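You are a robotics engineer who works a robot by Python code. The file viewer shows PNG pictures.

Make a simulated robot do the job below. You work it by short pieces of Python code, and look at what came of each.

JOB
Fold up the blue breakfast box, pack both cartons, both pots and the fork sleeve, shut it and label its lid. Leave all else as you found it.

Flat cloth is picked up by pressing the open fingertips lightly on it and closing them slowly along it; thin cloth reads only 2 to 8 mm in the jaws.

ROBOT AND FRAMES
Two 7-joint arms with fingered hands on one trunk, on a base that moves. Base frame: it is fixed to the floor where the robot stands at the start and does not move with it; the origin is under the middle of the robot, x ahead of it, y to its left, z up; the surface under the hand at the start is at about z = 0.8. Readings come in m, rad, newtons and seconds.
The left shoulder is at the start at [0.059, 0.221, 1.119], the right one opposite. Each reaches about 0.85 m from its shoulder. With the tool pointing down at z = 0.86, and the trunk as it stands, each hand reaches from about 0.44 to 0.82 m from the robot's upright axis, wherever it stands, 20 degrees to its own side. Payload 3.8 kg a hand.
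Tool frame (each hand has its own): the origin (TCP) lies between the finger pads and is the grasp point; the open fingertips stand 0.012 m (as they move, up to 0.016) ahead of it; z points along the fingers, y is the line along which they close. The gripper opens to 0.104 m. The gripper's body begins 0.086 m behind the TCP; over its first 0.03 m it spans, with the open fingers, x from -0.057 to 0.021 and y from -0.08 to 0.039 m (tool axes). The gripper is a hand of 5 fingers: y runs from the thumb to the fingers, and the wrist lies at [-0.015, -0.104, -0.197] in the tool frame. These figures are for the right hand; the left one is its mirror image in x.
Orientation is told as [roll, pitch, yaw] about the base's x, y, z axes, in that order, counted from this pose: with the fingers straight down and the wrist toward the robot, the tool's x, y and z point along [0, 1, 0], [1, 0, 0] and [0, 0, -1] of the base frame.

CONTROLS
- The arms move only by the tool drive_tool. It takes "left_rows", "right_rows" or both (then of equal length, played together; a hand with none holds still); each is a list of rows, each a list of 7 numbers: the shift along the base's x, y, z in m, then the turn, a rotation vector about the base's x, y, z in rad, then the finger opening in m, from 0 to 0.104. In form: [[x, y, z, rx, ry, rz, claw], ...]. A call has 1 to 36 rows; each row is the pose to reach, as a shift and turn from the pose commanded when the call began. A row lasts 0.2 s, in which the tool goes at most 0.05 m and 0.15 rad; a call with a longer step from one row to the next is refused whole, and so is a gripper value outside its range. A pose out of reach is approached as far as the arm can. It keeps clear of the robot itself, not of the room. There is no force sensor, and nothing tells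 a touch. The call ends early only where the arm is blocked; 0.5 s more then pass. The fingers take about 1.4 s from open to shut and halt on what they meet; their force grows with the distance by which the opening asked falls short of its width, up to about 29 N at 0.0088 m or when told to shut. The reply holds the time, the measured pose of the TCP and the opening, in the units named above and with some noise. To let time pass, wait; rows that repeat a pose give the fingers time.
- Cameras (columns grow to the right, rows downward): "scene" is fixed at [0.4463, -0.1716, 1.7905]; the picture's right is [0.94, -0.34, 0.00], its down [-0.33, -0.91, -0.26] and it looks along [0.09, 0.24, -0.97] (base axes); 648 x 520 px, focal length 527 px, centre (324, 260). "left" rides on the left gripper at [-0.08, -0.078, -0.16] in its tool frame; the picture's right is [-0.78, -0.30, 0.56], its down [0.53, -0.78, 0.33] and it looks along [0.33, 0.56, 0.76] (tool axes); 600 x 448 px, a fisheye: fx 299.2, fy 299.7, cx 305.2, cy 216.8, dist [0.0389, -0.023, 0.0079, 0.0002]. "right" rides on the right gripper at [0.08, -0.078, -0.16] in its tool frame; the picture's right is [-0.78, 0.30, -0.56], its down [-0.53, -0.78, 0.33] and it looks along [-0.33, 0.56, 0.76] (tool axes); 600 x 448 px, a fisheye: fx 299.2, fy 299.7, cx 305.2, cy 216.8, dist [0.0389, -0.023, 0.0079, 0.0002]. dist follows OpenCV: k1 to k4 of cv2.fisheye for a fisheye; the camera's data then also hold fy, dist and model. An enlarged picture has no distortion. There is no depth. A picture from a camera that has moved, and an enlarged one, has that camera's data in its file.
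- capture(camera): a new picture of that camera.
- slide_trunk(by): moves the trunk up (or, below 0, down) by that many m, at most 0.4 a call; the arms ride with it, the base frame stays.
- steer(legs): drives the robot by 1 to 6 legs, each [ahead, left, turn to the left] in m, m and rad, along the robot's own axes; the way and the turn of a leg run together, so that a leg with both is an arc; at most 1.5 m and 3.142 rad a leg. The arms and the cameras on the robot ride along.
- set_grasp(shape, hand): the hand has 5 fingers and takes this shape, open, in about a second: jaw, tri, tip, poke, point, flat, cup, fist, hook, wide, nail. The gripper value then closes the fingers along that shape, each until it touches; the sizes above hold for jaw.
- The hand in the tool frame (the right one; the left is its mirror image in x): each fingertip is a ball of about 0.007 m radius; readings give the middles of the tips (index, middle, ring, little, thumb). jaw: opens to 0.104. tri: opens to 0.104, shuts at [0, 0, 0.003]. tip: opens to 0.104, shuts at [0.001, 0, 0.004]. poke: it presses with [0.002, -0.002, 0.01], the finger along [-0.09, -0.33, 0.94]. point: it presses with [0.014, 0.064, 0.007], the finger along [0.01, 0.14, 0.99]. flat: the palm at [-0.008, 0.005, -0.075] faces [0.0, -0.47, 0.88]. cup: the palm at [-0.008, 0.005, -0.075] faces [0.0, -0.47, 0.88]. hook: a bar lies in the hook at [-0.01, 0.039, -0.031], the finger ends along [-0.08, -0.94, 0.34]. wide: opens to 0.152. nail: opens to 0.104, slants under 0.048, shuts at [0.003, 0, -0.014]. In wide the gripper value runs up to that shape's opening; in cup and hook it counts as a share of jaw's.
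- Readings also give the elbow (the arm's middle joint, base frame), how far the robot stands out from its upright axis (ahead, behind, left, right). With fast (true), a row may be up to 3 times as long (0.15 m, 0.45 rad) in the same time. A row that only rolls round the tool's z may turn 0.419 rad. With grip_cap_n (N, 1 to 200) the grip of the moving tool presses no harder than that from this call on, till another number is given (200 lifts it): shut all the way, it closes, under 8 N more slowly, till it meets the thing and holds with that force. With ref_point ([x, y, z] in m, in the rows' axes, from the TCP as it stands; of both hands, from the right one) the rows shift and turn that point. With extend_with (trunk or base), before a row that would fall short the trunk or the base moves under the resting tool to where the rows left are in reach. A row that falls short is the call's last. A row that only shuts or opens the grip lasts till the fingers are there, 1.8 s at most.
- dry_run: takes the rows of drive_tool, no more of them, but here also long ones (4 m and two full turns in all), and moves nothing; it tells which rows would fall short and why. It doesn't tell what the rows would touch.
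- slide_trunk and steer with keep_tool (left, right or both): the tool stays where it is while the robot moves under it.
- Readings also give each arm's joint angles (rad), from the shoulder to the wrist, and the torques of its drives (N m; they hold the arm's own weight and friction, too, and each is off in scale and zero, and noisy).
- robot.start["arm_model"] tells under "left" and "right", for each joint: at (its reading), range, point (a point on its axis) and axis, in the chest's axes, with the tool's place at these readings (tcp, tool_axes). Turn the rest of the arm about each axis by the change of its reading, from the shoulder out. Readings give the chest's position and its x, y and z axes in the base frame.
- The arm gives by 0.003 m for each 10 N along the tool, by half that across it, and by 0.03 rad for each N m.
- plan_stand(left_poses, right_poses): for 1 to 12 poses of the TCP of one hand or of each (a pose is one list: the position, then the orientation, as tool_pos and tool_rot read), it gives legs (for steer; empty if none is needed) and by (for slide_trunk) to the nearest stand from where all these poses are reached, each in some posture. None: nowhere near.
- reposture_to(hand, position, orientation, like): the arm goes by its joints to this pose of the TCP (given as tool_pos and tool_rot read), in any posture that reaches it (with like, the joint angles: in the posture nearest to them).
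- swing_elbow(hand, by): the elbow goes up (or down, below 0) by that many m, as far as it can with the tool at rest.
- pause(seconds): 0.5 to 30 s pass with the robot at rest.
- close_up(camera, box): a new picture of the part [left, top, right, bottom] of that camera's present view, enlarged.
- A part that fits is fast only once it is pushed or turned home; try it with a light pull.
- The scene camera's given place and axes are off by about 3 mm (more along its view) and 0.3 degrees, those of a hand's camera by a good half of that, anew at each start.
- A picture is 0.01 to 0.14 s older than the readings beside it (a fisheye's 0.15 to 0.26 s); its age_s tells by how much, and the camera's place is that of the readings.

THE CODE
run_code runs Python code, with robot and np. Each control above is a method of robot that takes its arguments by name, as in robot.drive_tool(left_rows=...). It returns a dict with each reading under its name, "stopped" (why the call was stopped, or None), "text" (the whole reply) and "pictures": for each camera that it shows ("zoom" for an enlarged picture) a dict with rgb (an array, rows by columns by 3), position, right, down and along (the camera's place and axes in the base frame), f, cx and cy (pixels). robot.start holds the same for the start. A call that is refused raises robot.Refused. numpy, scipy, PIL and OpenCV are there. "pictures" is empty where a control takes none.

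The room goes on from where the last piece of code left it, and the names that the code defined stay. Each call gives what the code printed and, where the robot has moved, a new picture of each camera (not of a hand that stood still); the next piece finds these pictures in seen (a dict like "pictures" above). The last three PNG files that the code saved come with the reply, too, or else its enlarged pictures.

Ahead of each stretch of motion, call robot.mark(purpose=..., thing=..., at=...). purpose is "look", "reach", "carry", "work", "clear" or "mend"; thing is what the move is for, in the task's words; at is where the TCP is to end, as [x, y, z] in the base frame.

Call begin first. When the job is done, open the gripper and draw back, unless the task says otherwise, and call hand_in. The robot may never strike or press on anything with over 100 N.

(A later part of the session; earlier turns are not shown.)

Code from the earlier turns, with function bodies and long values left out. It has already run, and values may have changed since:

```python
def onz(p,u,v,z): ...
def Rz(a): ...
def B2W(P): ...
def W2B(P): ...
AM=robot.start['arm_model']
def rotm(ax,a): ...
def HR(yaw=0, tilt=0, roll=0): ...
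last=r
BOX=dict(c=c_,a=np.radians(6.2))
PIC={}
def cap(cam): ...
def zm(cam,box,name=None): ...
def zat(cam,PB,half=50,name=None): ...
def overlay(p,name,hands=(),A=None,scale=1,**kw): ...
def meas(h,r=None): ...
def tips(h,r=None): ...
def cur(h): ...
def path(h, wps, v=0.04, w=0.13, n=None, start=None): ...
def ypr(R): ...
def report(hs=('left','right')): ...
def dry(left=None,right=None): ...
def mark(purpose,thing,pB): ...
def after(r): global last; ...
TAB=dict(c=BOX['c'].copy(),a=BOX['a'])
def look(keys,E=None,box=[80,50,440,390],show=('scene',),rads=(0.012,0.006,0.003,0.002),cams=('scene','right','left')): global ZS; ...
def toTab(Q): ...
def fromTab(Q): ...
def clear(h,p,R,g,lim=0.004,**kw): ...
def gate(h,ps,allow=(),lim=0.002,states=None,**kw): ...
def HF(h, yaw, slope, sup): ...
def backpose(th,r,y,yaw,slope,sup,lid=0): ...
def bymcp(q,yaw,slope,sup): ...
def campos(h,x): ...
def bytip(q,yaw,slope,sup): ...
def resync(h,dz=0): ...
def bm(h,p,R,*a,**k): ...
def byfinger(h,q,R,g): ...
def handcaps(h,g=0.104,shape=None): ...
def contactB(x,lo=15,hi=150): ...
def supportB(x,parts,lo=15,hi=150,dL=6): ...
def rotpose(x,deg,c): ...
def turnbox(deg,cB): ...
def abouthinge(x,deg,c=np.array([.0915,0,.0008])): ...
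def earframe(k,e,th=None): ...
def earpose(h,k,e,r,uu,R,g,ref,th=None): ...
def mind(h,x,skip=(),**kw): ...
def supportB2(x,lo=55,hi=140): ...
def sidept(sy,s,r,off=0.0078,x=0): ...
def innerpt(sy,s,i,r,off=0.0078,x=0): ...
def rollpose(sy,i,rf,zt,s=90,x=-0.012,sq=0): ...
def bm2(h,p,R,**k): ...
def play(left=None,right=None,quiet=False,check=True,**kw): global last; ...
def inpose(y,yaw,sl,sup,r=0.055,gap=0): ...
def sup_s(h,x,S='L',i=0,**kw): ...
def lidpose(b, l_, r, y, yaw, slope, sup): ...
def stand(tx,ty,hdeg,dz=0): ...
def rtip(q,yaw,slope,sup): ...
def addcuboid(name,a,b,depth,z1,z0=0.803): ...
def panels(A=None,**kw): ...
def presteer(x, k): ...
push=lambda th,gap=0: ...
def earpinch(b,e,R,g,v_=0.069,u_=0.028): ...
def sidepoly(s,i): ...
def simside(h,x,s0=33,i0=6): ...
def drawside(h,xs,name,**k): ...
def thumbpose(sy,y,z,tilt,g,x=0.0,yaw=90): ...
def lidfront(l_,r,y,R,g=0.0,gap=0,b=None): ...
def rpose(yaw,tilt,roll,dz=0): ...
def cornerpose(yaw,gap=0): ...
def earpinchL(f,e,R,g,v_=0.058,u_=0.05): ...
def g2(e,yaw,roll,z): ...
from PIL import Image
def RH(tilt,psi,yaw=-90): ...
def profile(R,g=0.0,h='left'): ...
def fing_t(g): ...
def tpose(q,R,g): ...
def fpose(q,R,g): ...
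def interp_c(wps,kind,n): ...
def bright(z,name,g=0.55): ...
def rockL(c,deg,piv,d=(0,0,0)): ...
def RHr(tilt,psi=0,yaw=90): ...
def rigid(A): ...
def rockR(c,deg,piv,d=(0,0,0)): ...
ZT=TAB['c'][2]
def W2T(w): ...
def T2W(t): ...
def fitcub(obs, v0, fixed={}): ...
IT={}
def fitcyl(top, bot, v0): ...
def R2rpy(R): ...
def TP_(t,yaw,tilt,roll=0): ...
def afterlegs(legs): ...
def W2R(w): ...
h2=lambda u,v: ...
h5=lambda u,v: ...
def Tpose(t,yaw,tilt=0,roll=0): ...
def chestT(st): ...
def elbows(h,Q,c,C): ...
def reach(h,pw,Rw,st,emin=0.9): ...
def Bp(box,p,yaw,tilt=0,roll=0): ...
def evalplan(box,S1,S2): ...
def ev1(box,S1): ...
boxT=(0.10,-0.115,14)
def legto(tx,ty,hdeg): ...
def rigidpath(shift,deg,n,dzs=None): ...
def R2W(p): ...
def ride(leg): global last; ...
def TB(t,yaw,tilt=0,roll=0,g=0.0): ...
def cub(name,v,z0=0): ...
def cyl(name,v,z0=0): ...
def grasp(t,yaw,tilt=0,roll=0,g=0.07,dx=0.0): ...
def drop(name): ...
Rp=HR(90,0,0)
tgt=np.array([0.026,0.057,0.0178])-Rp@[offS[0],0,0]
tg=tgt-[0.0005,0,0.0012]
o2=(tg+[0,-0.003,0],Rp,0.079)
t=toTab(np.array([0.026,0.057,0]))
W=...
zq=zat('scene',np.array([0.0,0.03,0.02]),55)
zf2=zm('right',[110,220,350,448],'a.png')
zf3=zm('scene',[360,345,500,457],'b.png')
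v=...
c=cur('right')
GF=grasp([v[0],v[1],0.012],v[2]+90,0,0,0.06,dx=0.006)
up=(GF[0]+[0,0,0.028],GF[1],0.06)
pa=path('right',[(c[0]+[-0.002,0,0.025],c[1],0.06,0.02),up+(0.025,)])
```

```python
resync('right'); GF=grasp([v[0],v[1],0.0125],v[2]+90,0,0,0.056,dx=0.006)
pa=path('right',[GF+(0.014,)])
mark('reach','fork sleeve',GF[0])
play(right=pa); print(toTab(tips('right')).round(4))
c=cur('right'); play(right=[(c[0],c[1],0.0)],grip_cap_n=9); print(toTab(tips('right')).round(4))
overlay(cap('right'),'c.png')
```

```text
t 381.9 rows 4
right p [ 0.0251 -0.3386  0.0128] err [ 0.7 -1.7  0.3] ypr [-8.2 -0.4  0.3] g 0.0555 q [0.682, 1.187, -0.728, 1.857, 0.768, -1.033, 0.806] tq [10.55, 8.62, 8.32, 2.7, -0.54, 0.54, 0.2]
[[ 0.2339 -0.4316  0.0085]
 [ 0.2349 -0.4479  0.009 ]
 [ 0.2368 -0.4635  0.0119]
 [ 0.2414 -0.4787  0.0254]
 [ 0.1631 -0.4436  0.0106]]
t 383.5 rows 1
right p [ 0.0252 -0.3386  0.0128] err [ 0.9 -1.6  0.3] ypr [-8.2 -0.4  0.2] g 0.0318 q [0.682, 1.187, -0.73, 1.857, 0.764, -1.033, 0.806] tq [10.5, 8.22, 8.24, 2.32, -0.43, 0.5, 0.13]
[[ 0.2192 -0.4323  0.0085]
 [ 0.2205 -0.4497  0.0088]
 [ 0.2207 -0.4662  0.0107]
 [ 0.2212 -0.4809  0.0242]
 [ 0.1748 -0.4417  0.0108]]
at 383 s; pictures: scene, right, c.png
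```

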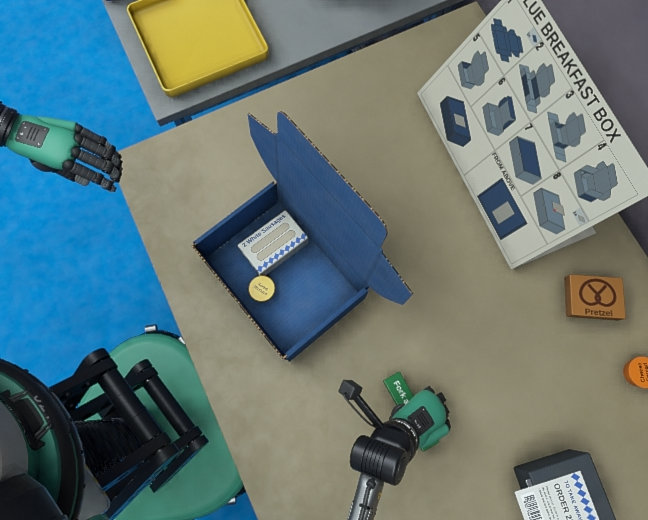

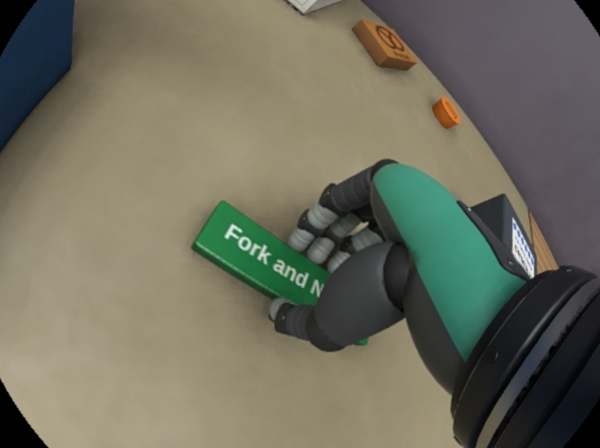

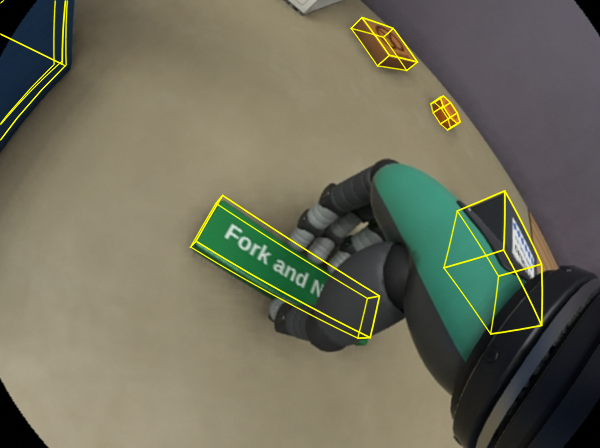

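```python
v=IT['saus']; v=fitcub([(zq,170,187,(-1,1,1)),(zq,395,19,(1,1,1)),(zq,502,150,(1,-1,1)),(zq,273,323,(-1,-1,1))],v,{5:0.033}); IT['saus']=v; cub('saus',v); sB=fromTab(np.array([v[0],v[1],0])); print(sB)
v=IT['fork']; m=meas('right'); offF=m[1].T@(TB([v[0],v[1],m[0][2]],0)[0]-m[0]); print(offF)
drop('fork'); c=cur('right')
Rp=HR(90,0,0); tgt=np.array([0.012,sB[1],0.033+0.0128+0.001])-Rp@[offF[0],0,0]
W=[(c[0]+[-0.004,0.004,0.05],HR(-6),0,0.03),(np.array([-0.025,-0.26,0.125]),HR(18),0),(np.array([-0.03,-0.11,0.135]),HR(58),0),(tgt+[-0.012,-0.02,0.08],HR(88),0,0.04),(tgt+[-0.002,-0.002,0.04],Rp,0,0.025)]
pa=path('right',W,v=0.044,w=0.11)
print([mind('right',(x[0],x[1],0.033)) for x in pa])
mark('carry','fork sleeve',tgt)
play(right=pa); print(last['right_elbow'])
overlay(cap('right'),'c.png')
```

```text
[ 0.1049 -0.0585 12.6218  0.1139  0.0706  0.033 ] 0.64
[0.02610813 0.05454808 0.        ]
[-0.00450425 -0.00108495 -0.00000592]
[(0.018, 'table/idx'), (0.046, 'table/idx'), (0.068, 'table/idx'), (0.088, 'table/idx'), (0.096, 'dR/idx1'), (0.089, 'dR/idx1'), (0.079, 'dR/mid1'), (0.066, 'dR/lit1'), (0.055, 'dR/lit1'), (0.042, 'sR/idx'), (0.037, 'sR/idx'), (0.039, 'iR/mid'), (0.039, 'iR/th'), (0.049, 'iR/th'), (0.054, 'lid/lit1'), (0.051, 'lid/lit1'), (0.049, 'lid/lit1'), (0.044, 'tuck/wrist'), (0.034, 'tuck/wrist'), (0.029, 'tuck/wrist')]
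t 388.0 rows 20
right p [0.0067 0.0509 0.0859] err [ 1.2 -1.7 -0.9] ypr [90.2 -0.3  0.1] g 0.0302 q [1.197, 0.297, -0.972, 1.395, 1.395, -1.36, -0.698] tq [15.37, -0.9, 7.12, 4.27, 0.38, 0.7, 0.15]
[0.354, -0.2527, 1.0111]
at 388 s; pictures: scene, right, c.png
```

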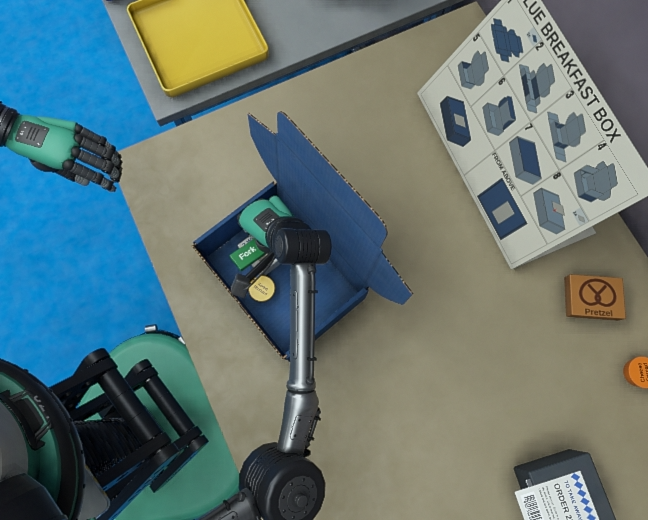

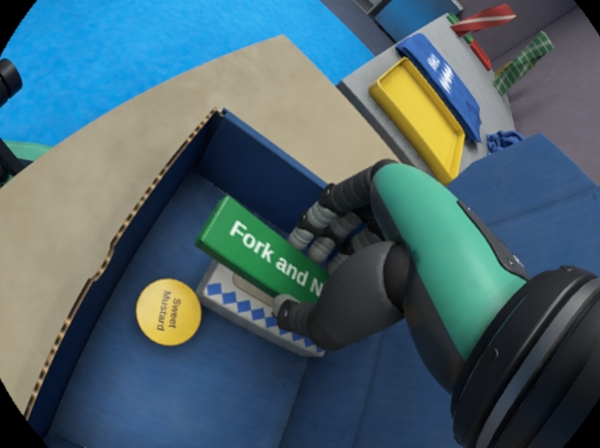

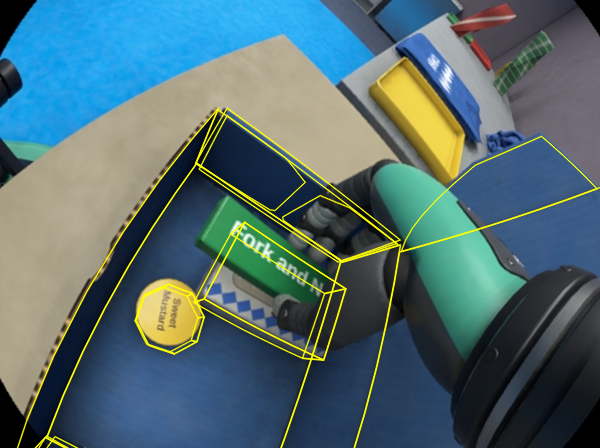

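```python
tg=tgt+[-0.001,0.001,0.0]
play(right=path('right',[(tg,Rp,0.0,0.015)]))
o2=(tg,Rp,0.05)
mark('clear','fork sleeve',o2[0]+[0,0,0.1])
play(right=[o2],quiet=True)
t=toTab(np.array([0.012,sB[1],0])); IT['fork'][:3]=[t[0],t[1],14]; cub('fork',IT['fork'],0.033)
ST2=(-0.28,-0.44,50,1.046)
def viaStand(t,yaw,tilt,roll,g,st_to):
    # pose to hold at the present stand so that the ride to st_to brings the hand to TAB pose t
    x,y,hd=last['robot x, y, heading']; s0=W2T([x,y,ZT]); h0=np.degrees(hd-TAB['a'])
    d=Rz(np.radians(h0-st_to[2]))@(np.array(t)-[st_to[0],st_to[1],0])+[s0[0],s0[1],0]
    return TB(d,yaw+h0-st_to[2],tilt,roll,g)
RD=viaStand([0.40,-0.46,0.235],52,0,-10,0.08,ST2); print(toTab(RD[0]),bm2('right',*RD[:2]))
W=[(o2[0]+[-0.001,-0.002,0.04],Rp,0.05,0.028),(o2[0]+[-0.02,-0.025,0.09],HR(84),0.052,0.036),(np.array([-0.05,-0.16,0.165]),HR(58,0,-3),0.06),RD]
pa=path('right',W,v=0.046,w=0.11,start=o2)
print([mind('right',x) for x in pa])
robot.mark(purpose='reach',thing='pretzel carton',at=[float(a) for a in T2W([0.6035,-0.415,0.014])])
play(right=pa); print(last['right_elbow'])
zq=zat('scene',np.array([0.0,0.03,0.02]),55); bright(zq,'a.png',0.8)
```

```text
t 389.4 rows 4
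right p [0.0089 0.056  0.0472] err [2.4 0.5 0.4] ypr [90.1 -0.2  0. ] g 0.0266 q [1.155, 0.291, -1.016, 1.353, 1.382, -1.285, -0.747] tq [14.08, -0.82, 5.72, 3.67, 0.24, 0.26, 0.11]
[ 0.13283596 -0.65142746  0.235     ] 0.61
[(0.009, 'forkT/mid'), (0.027, 'iL/mid'), (0.044, 'lid/lit1'), (0.055, 'lid/lit1'), (0.061, 'lid/lit1'), (0.066, 'lid/lit1'), (0.061, 'iR/th'), (0.067, 'iR/mid'), (0.07, 'sR/idx'), (0.085, 'dR/lit1'), (0.1, 'dR/lit1'), (0.128, 'dR/lit1'), (0.157, 'dR/mid1'), (0.185, 'dR/idx1'), (0.196, 'table/idx'), (0.2, 'dispT/ring'), (0.196, 'dispT/ring'), (0.195, 'disp3/ring'), (0.193, 'dispT/mid')]
t 396.0 rows 19
right p [-0.0876 -0.5269  0.2347] err [ 2.2  0.6 -0.3] ypr [  2.5  -0.2 -10.1] g 0.079 q [0.873, 2.04, -0.714, 1.895, 1.765, -0.876, -0.037] tq [4.3, 9.55, 8.38, -2.79, -0.19, 0.73, 0.19]
[0.1298, -0.5575, 1.2418]
at 396 s; pictures: scene, right, a.png
```

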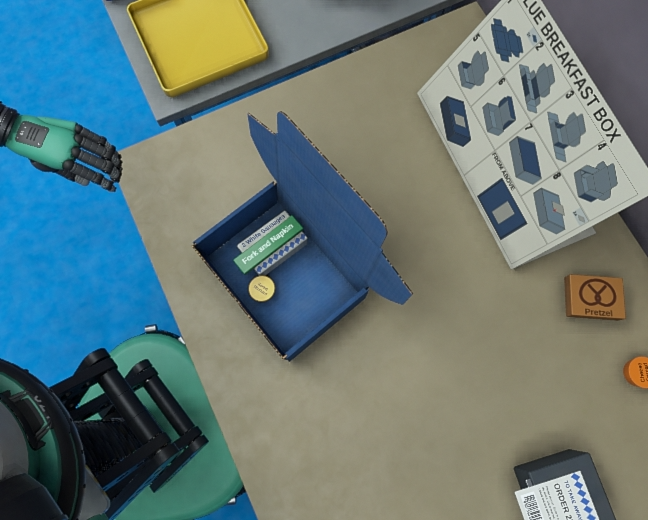

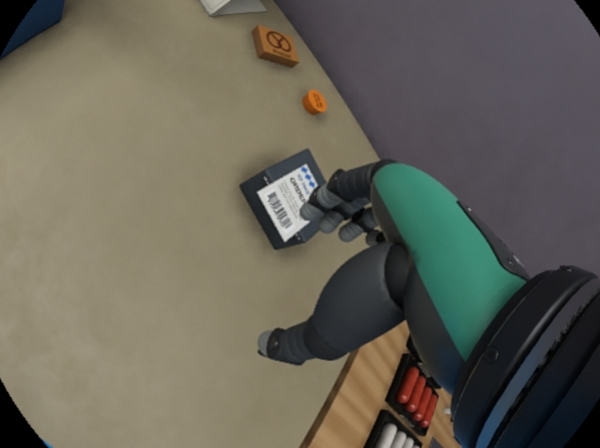

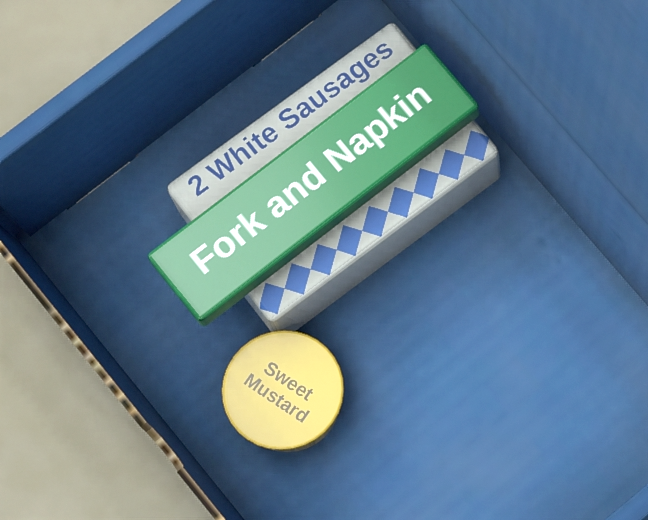

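```python
ZL1=zm('right',[230,140,340,250],'a.png')
r=robot.slide_trunk(by=-0.1); after(r); print(r['stopped'],last['chest position'],last['left_elbow'],last['right_elbow'],last['left_tool_pos'],last['right_tool_pos'])
resync('left'); resync('right')
print(legto(*ST2[:3]))
Image.fromarray(cap('left')['rgb']).save('b.png')
```

```text
None [0.0181, -0.0761, 1.0361] [-0.1388, 0.3065, 0.8064] [0.1264, -0.5421, 1.1286] [0.2165, 0.2831, 0.8945] [0.5504, -0.4474, 0.939]
[-0.0010844682788625718, -0.24345259672495673, 0.6268750396208133]
at 398 s; pictures: scene, right, left, a.png, b.png
```

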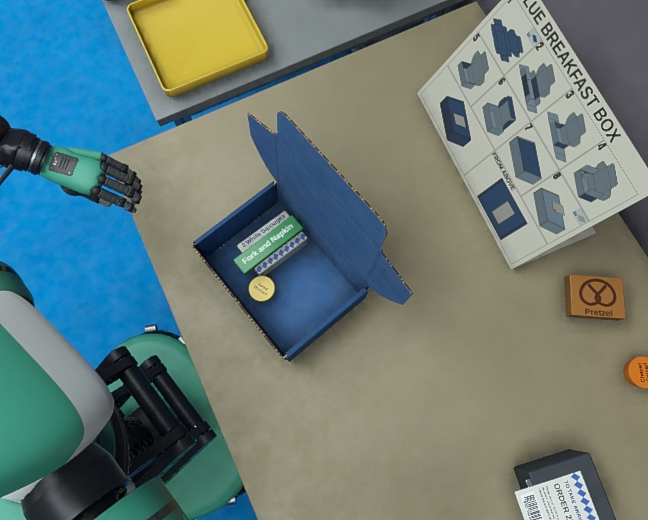

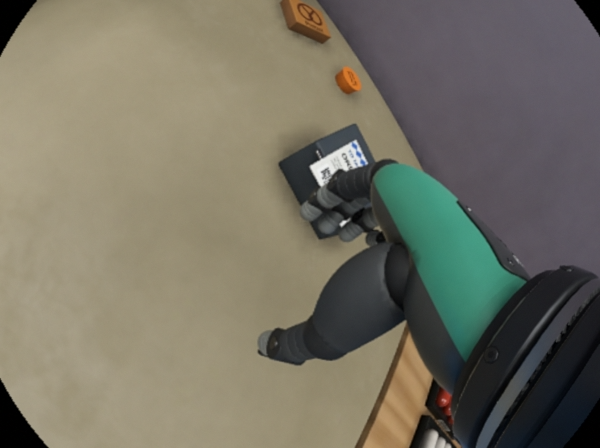

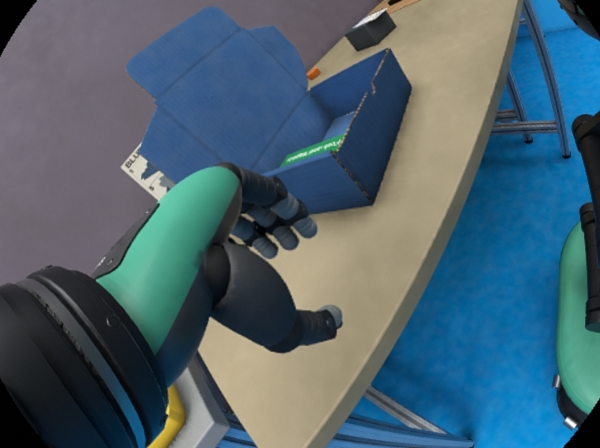

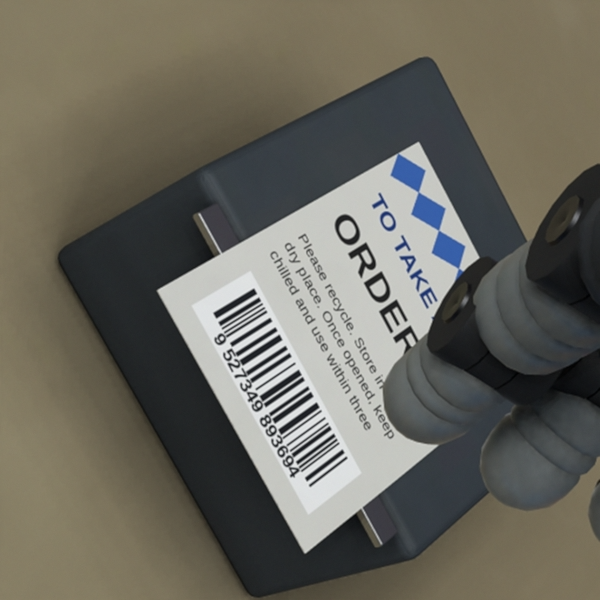

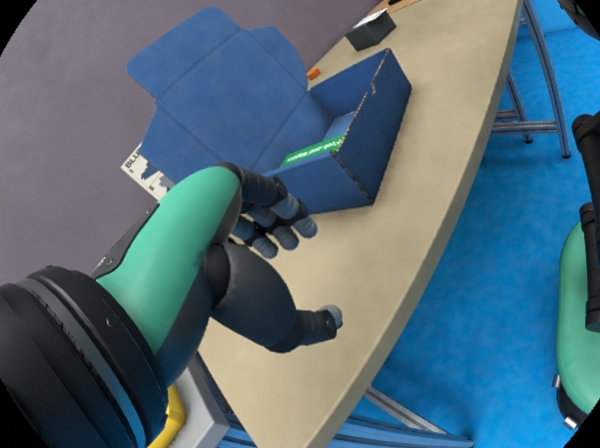

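```python
X,Y,hd=last['robot x, y, heading']
r=robot.plan_stand(right_poses=[TP_([0.6035,-0.415,0.013],60,0,-10),TP_([0.604,-0.568,0.013],30,0,-10)]); print(r.get('legs'),r.get('by'),afterlegs(r['legs']) if r.get('legs') is not None else None)
r=robot.plan_stand(right_poses=[TP_([0.65,-0.50,0.013],0,0,0)]); print(r.get('legs'),r.get('by'),afterlegs(r['legs']) if r.get('legs') is not None else None)
def chestT(st):
    tx,ty,hdeg,z=st; R=Rz(np.radians(hdeg)+TAB['a']); o=T2W([tx,ty,0]); o[2]=0
    ax=np.interp(z,[1.0361,1.1476],[0.053,0.011]); pit=np.interp(z,[1.0361,1.1476],[PIT2,0.147])
    return o+R@[ax,0,z], R@rotm([0,1,0],pit)
PIT2=-np.arcsin(last['chest axes'][0][2]); print(PIT2,W2R(last['chest position']))
for S2 in [(-0.28,-0.44,50,1.0361),(-0.295,-0.44,46,1.0361),(-0.30,-0.43,50,1.0361),(-0.30,-0.44,42,1.0361)]:
    print(S2,{r:reach('right',*Tpose([0.6035,-0.415,0.013],60,0,r),S2) for r in (0,-10,-20)},{(y,r):reach('right',*Tpose([0.604,-0.568,0.013],y,0,r),S2) for y,r in ((0,0),(20,0),(30,-10))},reach('right',*Bp(boxT,[0.03,-0.055,0.015],90,0,-10),S2),reach('right',*Bp(boxT,[0.03,-0.055,0.04],70),S2))
```

```text
[[0.15, -0.15, 0.0], [0.0, 0.0, 0.262]] 0.0 (array([-0.224, -0.345]), np.float64(29.1))
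[[0.15, -0.15, 0.0], [0.0, 0.0, 0.262]] 0.0 (array([-0.224, -0.345]), np.float64(29.1))
0.29537643151906817 [ 0.05288657 -0.0014214   1.0361    ]
(-0.28, -0.44, 50, 1.0361) {0: 0.44, -10: 0.84, -20: 1.07} {(0, 0): 0.97, (20, 0): 0.96, (30, -10): 1.02} 0.24 0.24
(-0.295, -0.44, 46, 1.0361) {0: -1, -10: 0.59, -20: 0.9} {(0, 0): 0.95, (20, 0): 0.8, (30, -10): 0.89} 0.34 0.34
(-0.3, -0.43, 50, 1.0361) {0: -1, -10: 0.61, -20: 0.92} {(0, 0): 0.93, (20, 0): 0.76, (30, -10): 0.86} 0.27 0.26
(-0.3, -0.44, 42, 1.0361) {0: -1, -10: 0.32, -20: 0.78} {(0, 0): 0.85, (20, 0): 0.7, (30, -10): 0.79} 0.42 0.41
at 398 s; pictures: scene
```

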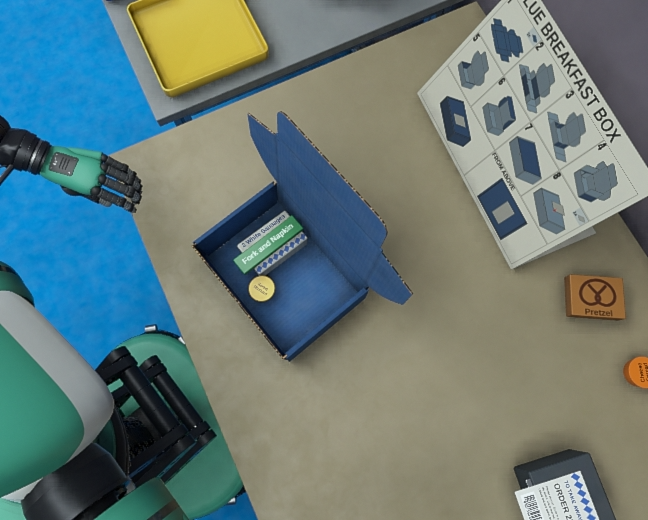

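```python
ST2=(-0.275,-0.445,44,1.0361)
print({r:reach('right',*Tpose([0.6035,-0.415,0.013],60,0,r),ST2) for r in (0,-10,-15)},reach('right',*Bp(boxT,[0.03,-0.055,0.015],90,0,-10),ST2))
ride(legto(*ST2[:3])); report(); print(toTab(meas('right')[0]),last['right_elbow'])
resync('left'); resync('right')
zp2=zat('right',TB([0.6035,-0.415,0.012],0)[0],45,'a.png'); zc2=zat('right',TB([0.604,-0.568,0.012],0)[0],30,'b.png')
```

```text
{0: 0.31, -10: 0.79, -15: 0.92} 0.34
stand [-0.276 -0.449] 43.8 t 400.1 None
left p [-0.2537  0.1819  0.0893] err [ 1.1  2.5 -1.4] ypr [-24.9  22.7  -0.3] g 0.0492 q [-0.028, 0.63, 0.859, 2.438, 1.801, -1.557, -0.559] tq [2.81, 7.57, 4.34, 2.04, 0.59, 1.02, -0.04]
right p [ 0.1975 -0.4838  0.1334] err [ 2.2  2.1 -1.8] ypr [ 31.9  -0.3 -10. ] g 0.0792 q [1.194, 2.154, -0.841, 1.984, 1.827, -0.904, -0.093] tq [3.55, 8.33, 7.89, -3.3, -0.02, 0.87, 0.14]
[ 0.4011304  -0.53958914  0.1334    ] [0.485, -0.5993, 1.1266]
at 400 s; pictures: scene, right, left, a.png, b.png
```

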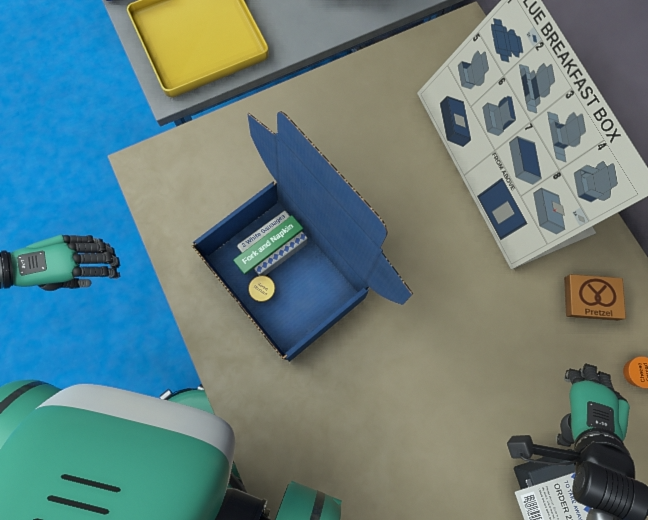

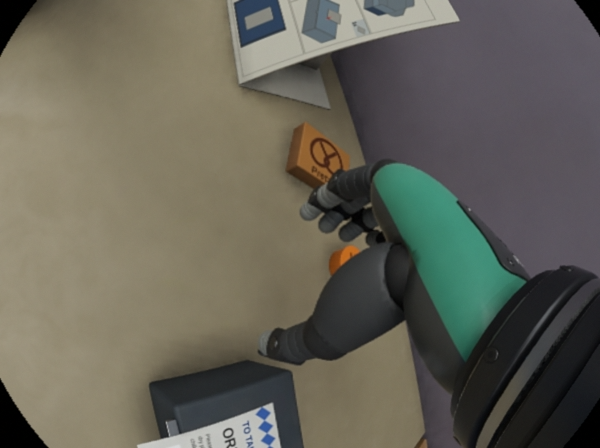

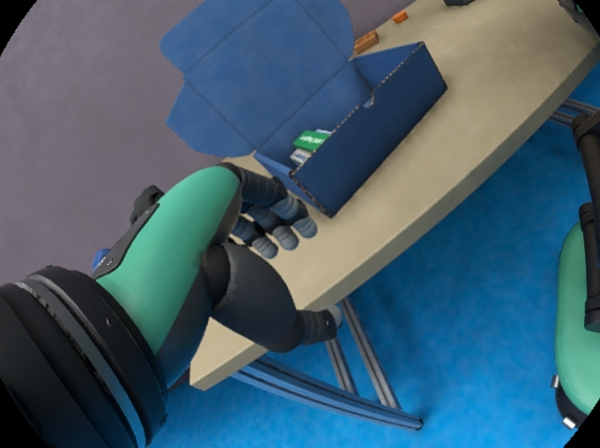

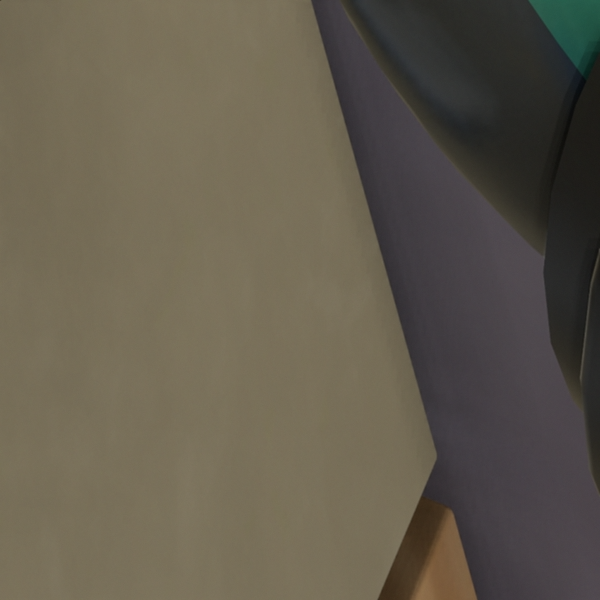

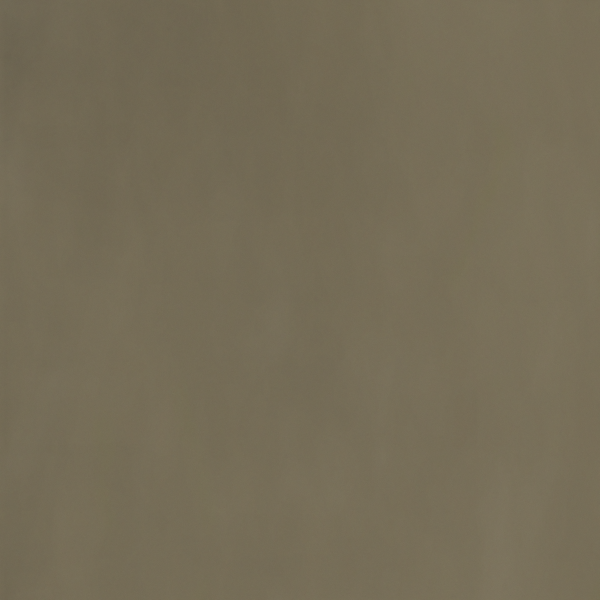

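```python
cap('scene'); cap('right')
print(W2T(onz(PIC['scene'],514,268,ZT)).round(3),W2T(onz(PIC['scene'],597,232,ZT)).round(3),W2T(onz(PIC['right'],239,85,ZT)).round(3),W2T(onz(PIC['right'],331,108,ZT)).round(3))
v=IT['pretzel']; GP=grasp([v[0],v[1],0.013],v[2]+90,0,-10,0.1,dx=0.006)
print(clear('right',*GP,lim=0.02))
pa=path('right',[(GP[0]+[-0.03,-0.025,0.075],GP[1],0.1),(GP[0]+[0,0,0.05],GP[1],0.1,0.03)],v=0.042)
print([mind('right',x) for x in pa])
mark('reach','pretzel carton',GP[0])
play(right=pa); print(last['right_elbow'])
cap('right'); overlay(PIC['right'],'c.png'); zp2=zat('right',TB([v[0],v[1],0.012],0)[0],80,'a.png')
```

```text
[ 0.503 -0.299  0.   ] [ 0.688 -0.308  0.   ] [ 0.498 -0.303  0.   ] [ 0.689 -0.31   0.   ]
['pretzelT/idx 9', 'pretzel0/th1 10', 'pretzel1/lit 18', 'pretzel2/idx 9', 'table/idx -0']
[(0.067, 'disp2/th'), (0.079, 'dispT/th'), (0.082, 'pretzelT/idx'), (0.068, 'pretzel0/idx'), (0.057, 'pretzelT/idx'), (0.046, 'pretzelT/idx'), (0.032, 'pretzel2/idx'), (0.028, 'pretzelT/idx')]
t 402.7 rows 8
right p [ 0.418 -0.407  0.063] err [-1.8  0.5  1. ] ypr [ 45.8  -0.2 -10.1] g 0.0953 q [1.429, 0.988, -0.515, 0.876, 1.175, -1.285, -0.682] tq [13.22, 6.24, 5.33, 4.4, 0.41, 0.65, 0.17]
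[0.6405, -0.3842, 0.9775]
at 403 s; pictures: scene, right, c.png, a.png
```

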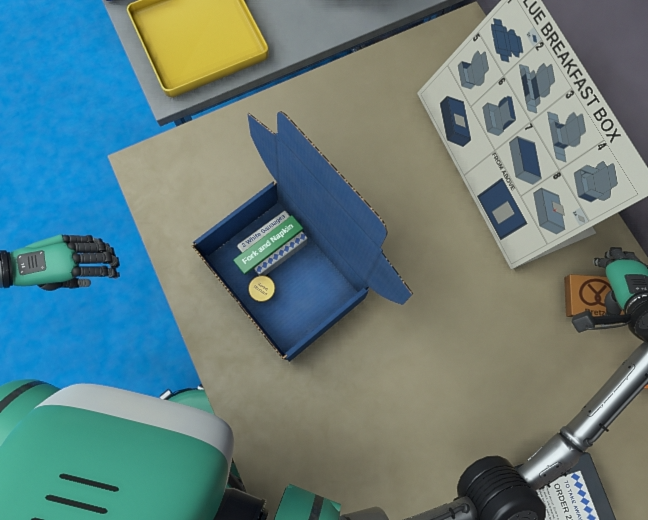

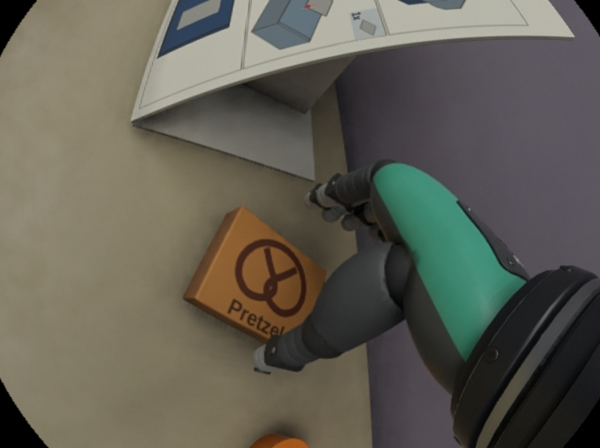

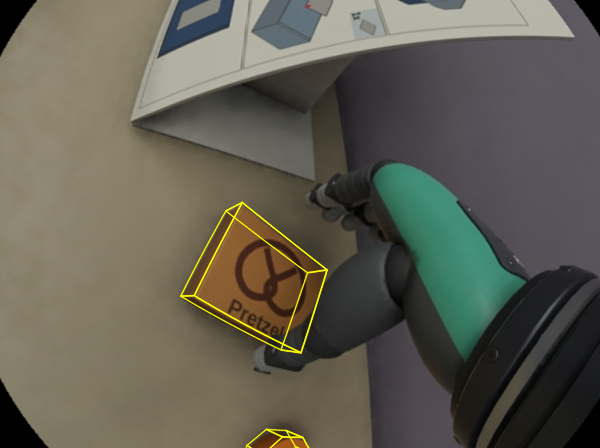

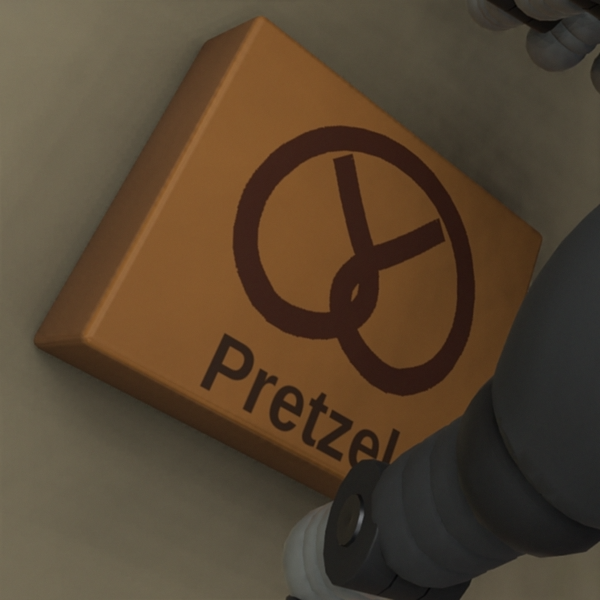

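```python
v=fitcub([(zp2,261,14,(-1,1,1)),(zp2,545,235,(1,1,1)),(zp2,87,343,(-1,-1,1)),(zp2,32,343,(-1,-1,0)),(zp2,206,43,(-1,1,0))],IT['pretzel']); IT['pretzel']=v; cub('pretzel',v)
resync('right'); GP=grasp([v[0],v[1],0.0145],v[2]+90,0,-10,0.1,dx=0.005)
print(clear('right',*GP,lim=0.02))
play(right=path('right',[GP+(0.018,)])); print(last['right_elbow'],toTab(tips('right')).round(4))
c=cur('right'); play(right=[(c[0],c[1],0.0)],grip_cap_n=14); print(np.round(last['right_fingertips'],4))
cap('right'); zp3=zm('right',[170,150,400,380],'a.png')
```

```text
[  0.6048  -0.4174 -29.8974   0.0981   0.0759   0.0251] 0.32
['pretzelT/idx 9', 'pretzel0/th1 10', 'pretzel1/lit 18', 'pretzel2/idx 9', 'table/idx 2']
t 404.0 rows 4
right p [ 0.4217 -0.4116  0.0128] err [ 0.6 -0.7 -0.8] ypr [ 46.4   0.2 -10. ] g 0.0953 q [1.319, 0.981, -0.485, 0.85, 1.213, -1.189, -0.738] tq [13.4, 7.11, 5.47, 4.63, 0.33, 0.79, 0.16]
[0.6312, -0.386, 0.9563] [[ 0.625  -0.3632  0.0091]
 [ 0.6395 -0.3709  0.0112]
 [ 0.6547 -0.3786  0.0175]
 [ 0.6605 -0.3886  0.038 ]
 [ 0.5739 -0.4654  0.011 ]]
t 405.4 rows 1
right p [ 0.4217 -0.4116  0.0127] err [ 0.6 -0.7 -0.9] ypr [ 46.4   0.2 -10. ] g 0.0717 q [1.319, 0.981, -0.487, 0.852, 1.213, -1.189, -0.738] tq [13.84, 7.12, 5.66, 4.56, 0.36, 0.74, 0.14]
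[[ 0.0059  0.0447  0.0038]
 [-0.0102  0.044   0.0045]
 [-0.0285  0.0439  0.0004]
 [-0.0442  0.0382 -0.0123]
 [ 0.0005 -0.0459  0.0034]]
at 405 s; pictures: scene, right, a.png
```

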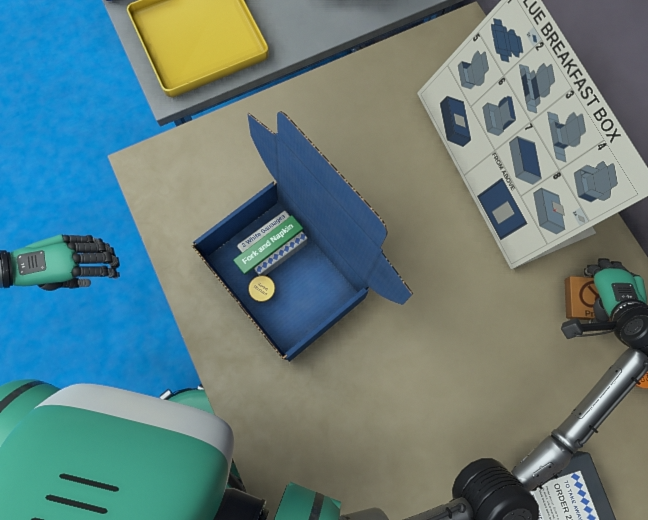

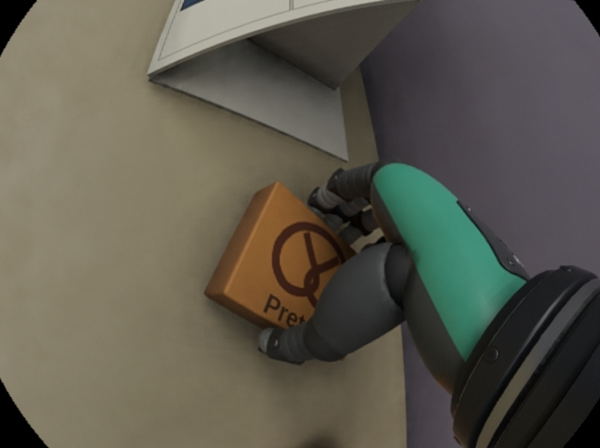

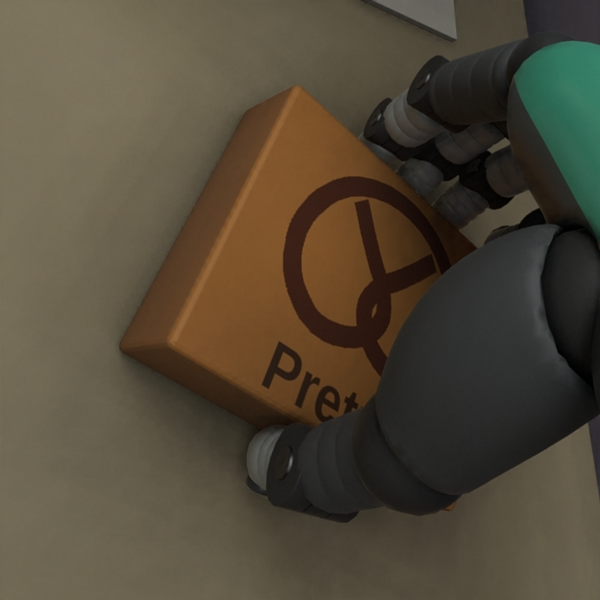

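```python
v=IT['pretzel']; v=fitcub([(zp3,298,85,(-1,1,1)),(zp3,169,346,(-1,-1,1)),(zp3,118,348,(-1,-1,0)),(zp3,248,110,(-1,1,0)),(zp3,451,514,(1,-1,1))],v,{3:v[3],4:v[4],5:v[5]})
m=meas('right'); cW=TB([v[0],v[1],0],0)[0]; aP=v[2]+90-np.degrees(BOX['a']-TAB['a'])
def placeAt(m,cB,aB,cT,aT):
    Q=Rz(np.radians(aT-aB)); return (np.array(cT)+Q@(m[0]-cB),Q@m[1],0.0)
PLp=placeAt(m,cW,aP,[0.033,-0.058,0.0025],90); print(PLp[0],ypr(PLp[1]))
drop('pretzel'); print(clear('right',PLp[0],PLp[1],0.075,lim=0.015),clear('right',PLp[0],PLp[1],0.086,lim=0.015))
c=cur('right'); STn=(-0.276,-0.449,43.8,1.0361)
W=[(c[0]+[-0.008,-0.004,0.05],c[1],0,0.03),(np.array([0.24,-0.385,0.115]),HR(48,0,-10),0),(np.array([0.05,-0.29,0.13]),HR(62,0,-10),0),(np.array([0.012,-0.15,0.128]),HR(82,0,-10),0),(PLp[0]+[-0.008,-0.004,0.10],PLp[1],0,0.035)]
pa=path('right',W,v=0.044,w=0.11)
for x in pa: print(x[0].round(3),mind('right',(x[0],x[1],0.075)),reach('right',B2W(x[0]),Rz(BOX['a'])@x[1],STn,emin=0.92))
dry(right=pa+[PLp]); print(AM['right']['range'])
```

```text
[  0.6034  -0.4195 -30.5329   0.098    0.0759   0.0251] 1.0
[ 0.02914422 -0.05556512  0.0152    ] [ 90.9   0.2 -10. ]
['base/idx 1', 'iR/th1 12', 'sausT/mid 15', 'saus0/mid 15', 'table/idx 3'] ['base/idx 1', 'eBR/th1 10', 'sR/th1 13', 'iR/th1 7', 'sausT/mid 12', 'saus0/mid 12', 'table/idx 3']
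[ 0.42  -0.413  0.029] (0.017, 'table/idx') 0.8
[ 0.416 -0.415  0.055] (0.043, 'table/idx') 0.84
[ 0.406 -0.414  0.072] (0.059, 'card/idx1') 0.92
[ 0.377 -0.41   0.086] (0.062, 'card/idx1') 0.9
[ 0.335 -0.404  0.098] (0.066, 'card/idx1') 0.86
[ 0.289 -0.396  0.108] (0.07, 'card/idx1') 0.88
[ 0.247 -0.387  0.114] (0.084, 'card/mid1') 0.69
[ 0.21  -0.377  0.118] (0.099, 'card/lit1') 0.55
[ 0.17  -0.363  0.122] (0.11, 'table/idx') 0.4
[ 0.129 -0.347  0.126] (0.099, 'dR/idx1') 0.26
[ 0.093 -0.328  0.128] (0.07, 'dR/idx1') 0.14
[ 0.064 -0.307  0.13 ] (0.053, 'dR/idx1') 0.06
[ 0.046 -0.283  0.13 ] (0.037, 'dR/mid1') 0.01
[ 0.032 -0.249  0.13 ] (0.011, 'dR/lit1') 0.0
[ 0.02  -0.208  0.129] (0.023, 'dR/lit') 0.02
[ 0.013 -0.168  0.128] (0.031, 'iR/idx') 0.07
[ 0.012 -0.134  0.127] (0.035, 'lid/lit') 0.14
[ 0.013 -0.103  0.123] (0.03, 'sR/th') 0.21
[ 0.017 -0.073  0.118] (0.023, 'iR/th') 0.3
[ 0.021 -0.06   0.115] (0.027, 'iR/th') 0.34
21 every row is in reach
right fingertips at the last pose, as now bent (base frame): [[0.478, 0.076, 0.814], [0.494, 0.082, 0.817], [0.509, 0.088, 0.823], [0.523, 0.087, 0.838], [0.516, -0.006, 0.815]]
[[-1.15192, 2.96706], [-0.40143, 2.56563], [-2.56563, 2.56563], [0.03491, 2.51327], [-2.86234, 2.86234], [-2.00713, 2.00713], [-3.00197, 3.00197]]
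at 405 s; pictures: scene
```

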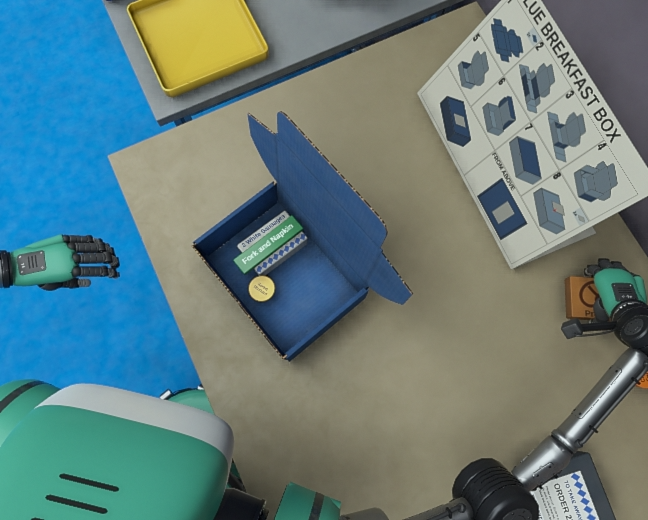

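```python
for y2,y3,zz in ((100,100,0.14),(105,103,0.15),(95,95,0.17)):
    W=[(c[0]+[-0.008,-0.004,0.05],c[1],0,0.03),(np.array([0.25,-0.385,zz-0.02]),HR(66,0,-10),0),(np.array([0.085,-0.30,zz]),HR(y2-6,0,-10),0),(np.array([0.038,-0.225,zz]),HR(y2,0,-10),0),(np.array([0.018,-0.14,zz-0.008]),HR(y3-3,0,-10),0),(PLp[0]+[-0.008,-0.004,0.10],PLp[1],0,0.035)]
    pa=path('right',W,v=0.044,w=0.11)
    print(y2,zz,[(mind('right',(x[0],x[1],0.075))[0],reach('right',B2W(x[0]),Rz(BOX['a'])@x[1],STn,emin=0.92)) for x in pa[3:]])
    if y2==105: keep=pa
```

```text
100 0.14 [(0.062, 0.88), (0.065, 0.81), (0.07, 0.88), (0.076, 0.8), (0.096, 0.68), (0.108, 0.57), (0.077, 0.46), (0.05, 0.38), (0.021, 0.31), (0.012, 0.24), (0.027, 0.22), (0.037, 0.2), (0.04, 0.23), (0.033, 0.27), (0.024, 0.31), (0.027, 0.34)]
105 0.15 [(0.062, 0.87), (0.065, 0.8), (0.07, 0.87), (0.075, 0.82), (0.091, 0.72), (0.116, 0.63), (0.093, 0.55), (0.07, 0.48), (0.046, 0.42), (0.018, 0.35), (0.016, 0.29), (0.032, 0.26), (0.041, 0.24), (0.043, 0.26), (0.039, 0.29), (0.027, 0.32), (0.027, 0.34)]
95 0.17 [(0.062, 0.86), (0.064, 0.78), (0.069, 0.84), (0.075, 0.82), (0.093, 0.72), (0.108, 0.59), (0.074, 0.47), (0.047, 0.38), (0.018, 0.3), (0.012, 0.25), (0.027, 0.23), (0.036, 0.22), (0.038, 0.25), (0.036, 0.29), (0.032, 0.32), (0.027, 0.34)]
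at 405 s; pictures: none, as the robot has not moved
```

```python
zz=0.15
W=[(c[0]+[-0.008,-0.004,0.05],c[1],0,0.03),(np.array([0.25,-0.385,zz-0.02]),HR(66,0,-10),0,0.042),(np.array([0.075,-0.305,zz]),HR(97,0,-10),0,0.034),(np.array([0.026,-0.228,zz]),HR(103,0,-10),0,0.028),(np.array([0.010,-0.14,zz-0.008]),HR(99,0,-10),0,0.03),(PLp[0]+[-0.008,-0.004,0.10],PLp[1],0,0.03)]
pa=path('right',W,w=0.1)
print([(mind('right',(x[0],x[1],0.075))[0],reach('right',B2W(x[0]),Rz(BOX['a'])@x[1],STn,emin=0.92)) for x in pa[3:]])
mark('carry','pretzel carton',PLp[0])
play(right=pa); print(last['right_elbow'],W2T(last['right_elbow']))
look(['x','y','a'],box=[120,60,440,400],show=('right',),rads=(0.004,0.002))
```

```text
[(0.062, 0.87), (0.064, 0.8), (0.069, 0.87), (0.075, 0.82), (0.091, 0.72), (0.117, 0.62), (0.095, 0.52), (0.074, 0.44), (0.056, 0.38), (0.034, 0.33), (0.024, 0.28), (0.026, 0.24), (0.036, 0.22), (0.043, 0.2), (0.048, 0.2), (0.048, 0.21), (0.049, 0.24), (0.037, 0.27), (0.026, 0.31), (0.027, 0.34)]
t 410.6 rows 23
right p [ 0.0219 -0.0609  0.1137] err [ 0.8 -1.4 -1.5] ypr [ 90.9   0.2 -10.1] g 0.0722 q [1.379, 0.799, -0.749, 2.183, 1.299, -1.501, 0.049] tq [11.58, 1.67, 7.43, 0.69, -0.35, 0.91, 0.18]
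[0.6307, -0.3307, 0.9427] [ 0.22701276 -0.54421158  0.1389    ]
{'x': 452.7, 'y': 75.5, 'a': 20.9} n 430 med mm 1.01
at 411 s; pictures: scene, right, o0.png
```

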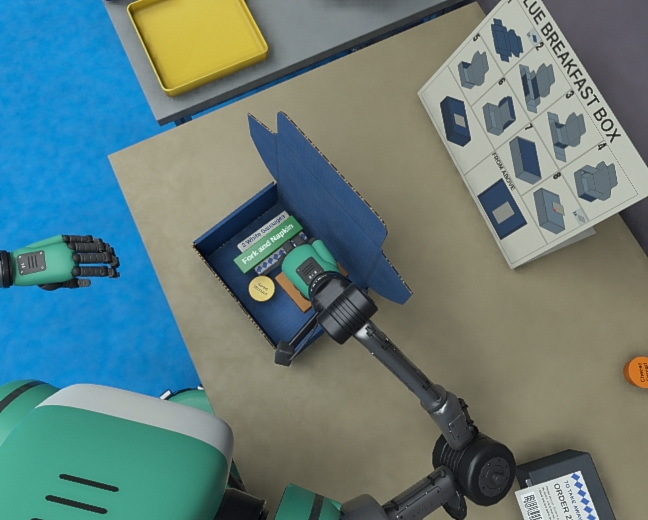

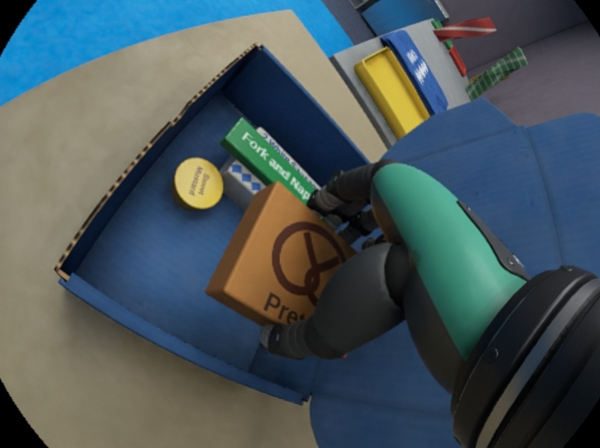

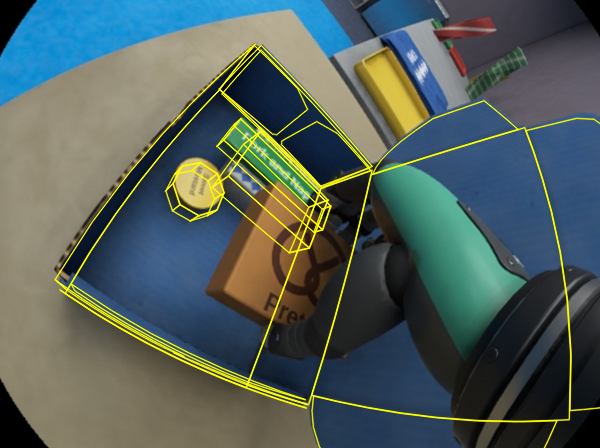

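```python
BOXs=dict(c=BOX['c'].copy(),a=BOX['a'])
pr=cap('right'); zq=zm('right',[40,30,330,320]); bright(zq,'a.png',0.7)
look(['x','y','a'],show=(),rads=(0.005,0.003,0.002),cams=('right',))
print('must',W2B(onz(pr,198,182,ZT+0.022)).round(4),'fork',W2B(onz(pr,242,118,ZT+0.046)).round(4),W2B(onz(pr,221,141,ZT+0.046)).round(4),'saus',W2B(onz(pr,222,166,ZT+0.033)).round(4))
print('wall',W2B(onz(pr,62,281,ZT+0.085)).round(4),W2B(onz(pr,303,401,ZT+0.085)).round(4),W2B(onz(pr,262,45,ZT+0.083)).round(4))
report(['right'])
```

```text
{'x': 449.6, 'y': 74.1, 'a': 21.2} n 180 med mm 1.03
must [-0.0459  0.0063  0.022 ] fork [-0.0509  0.0784  0.046 ] [-0.0537  0.0395  0.046 ] saus [-0.0376  0.0288  0.033 ]
wall [-0.0907 -0.1279  0.085 ] [ 0.0895 -0.1289  0.085 ] [-0.0876  0.1371  0.083 ]
right p [ 0.024  -0.0575  0.1137] err [ 0.7 -1.4 -1.5] ypr [ 89.9   0.2 -10.1] g 0.0722 q [1.379, 0.799, -0.749, 2.183, 1.299, -1.501, 0.049] tq [11.58, 1.67, 7.43, 0.69, -0.35, 0.91, 0.18]
at 411 s; pictures: a.png
```

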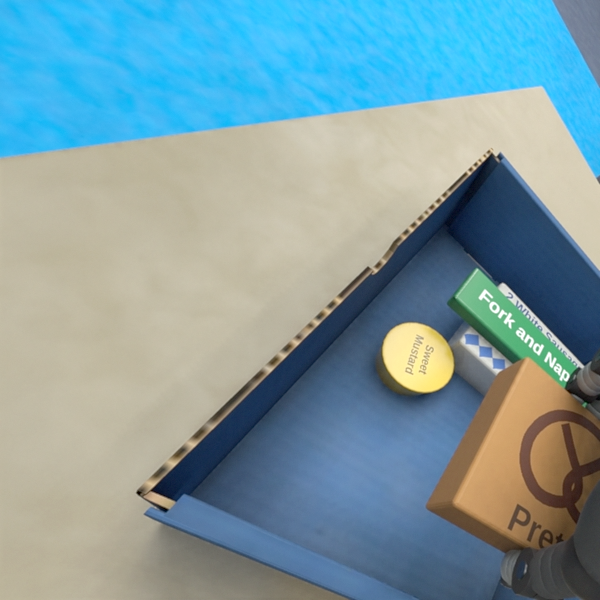

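```python
resync('right')
play(right=path('right',[(PLp[0]+[-0.002,-0.001,0.04],PLp[1],0.0,0.022)])); print(W2T(last['right_elbow']))
if W2T(last['right_elbow'])[2]>0.095:
    play(right=path('right',[PLp+(0.014,)])); print(W2T(last['right_elbow']))
overlay(cap('right'),'c.png')
```

```text
t 412.1 rows 4
right p [ 0.0274 -0.0548  0.0549] err [ 0.2  1.7 -0.3] ypr [ 90.6   0.4 -10.1] g 0.072 q [1.239, 0.848, -0.798, 2.211, 1.196, -1.374, 0.0] tq [11.73, 1.53, 7.36, 1.59, -0.25, 0.79, 0.19]
[ 0.21509514 -0.56595164  0.1144    ]
t 413.2 rows 4
right p [ 0.0283 -0.0551  0.0166] err [-0.9  0.5  1.4] ypr [ 90.6   0.4 -10. ] g 0.0722 q [1.155, 0.866, -0.838, 2.208, 1.119, -1.293, -0.023] tq [11.64, 2.61, 7.6, 2.47, -0.25, 0.91, 0.11]
[ 0.20966248 -0.57521912  0.1012    ]
at 413 s; pictures: scene, right, c.png
```

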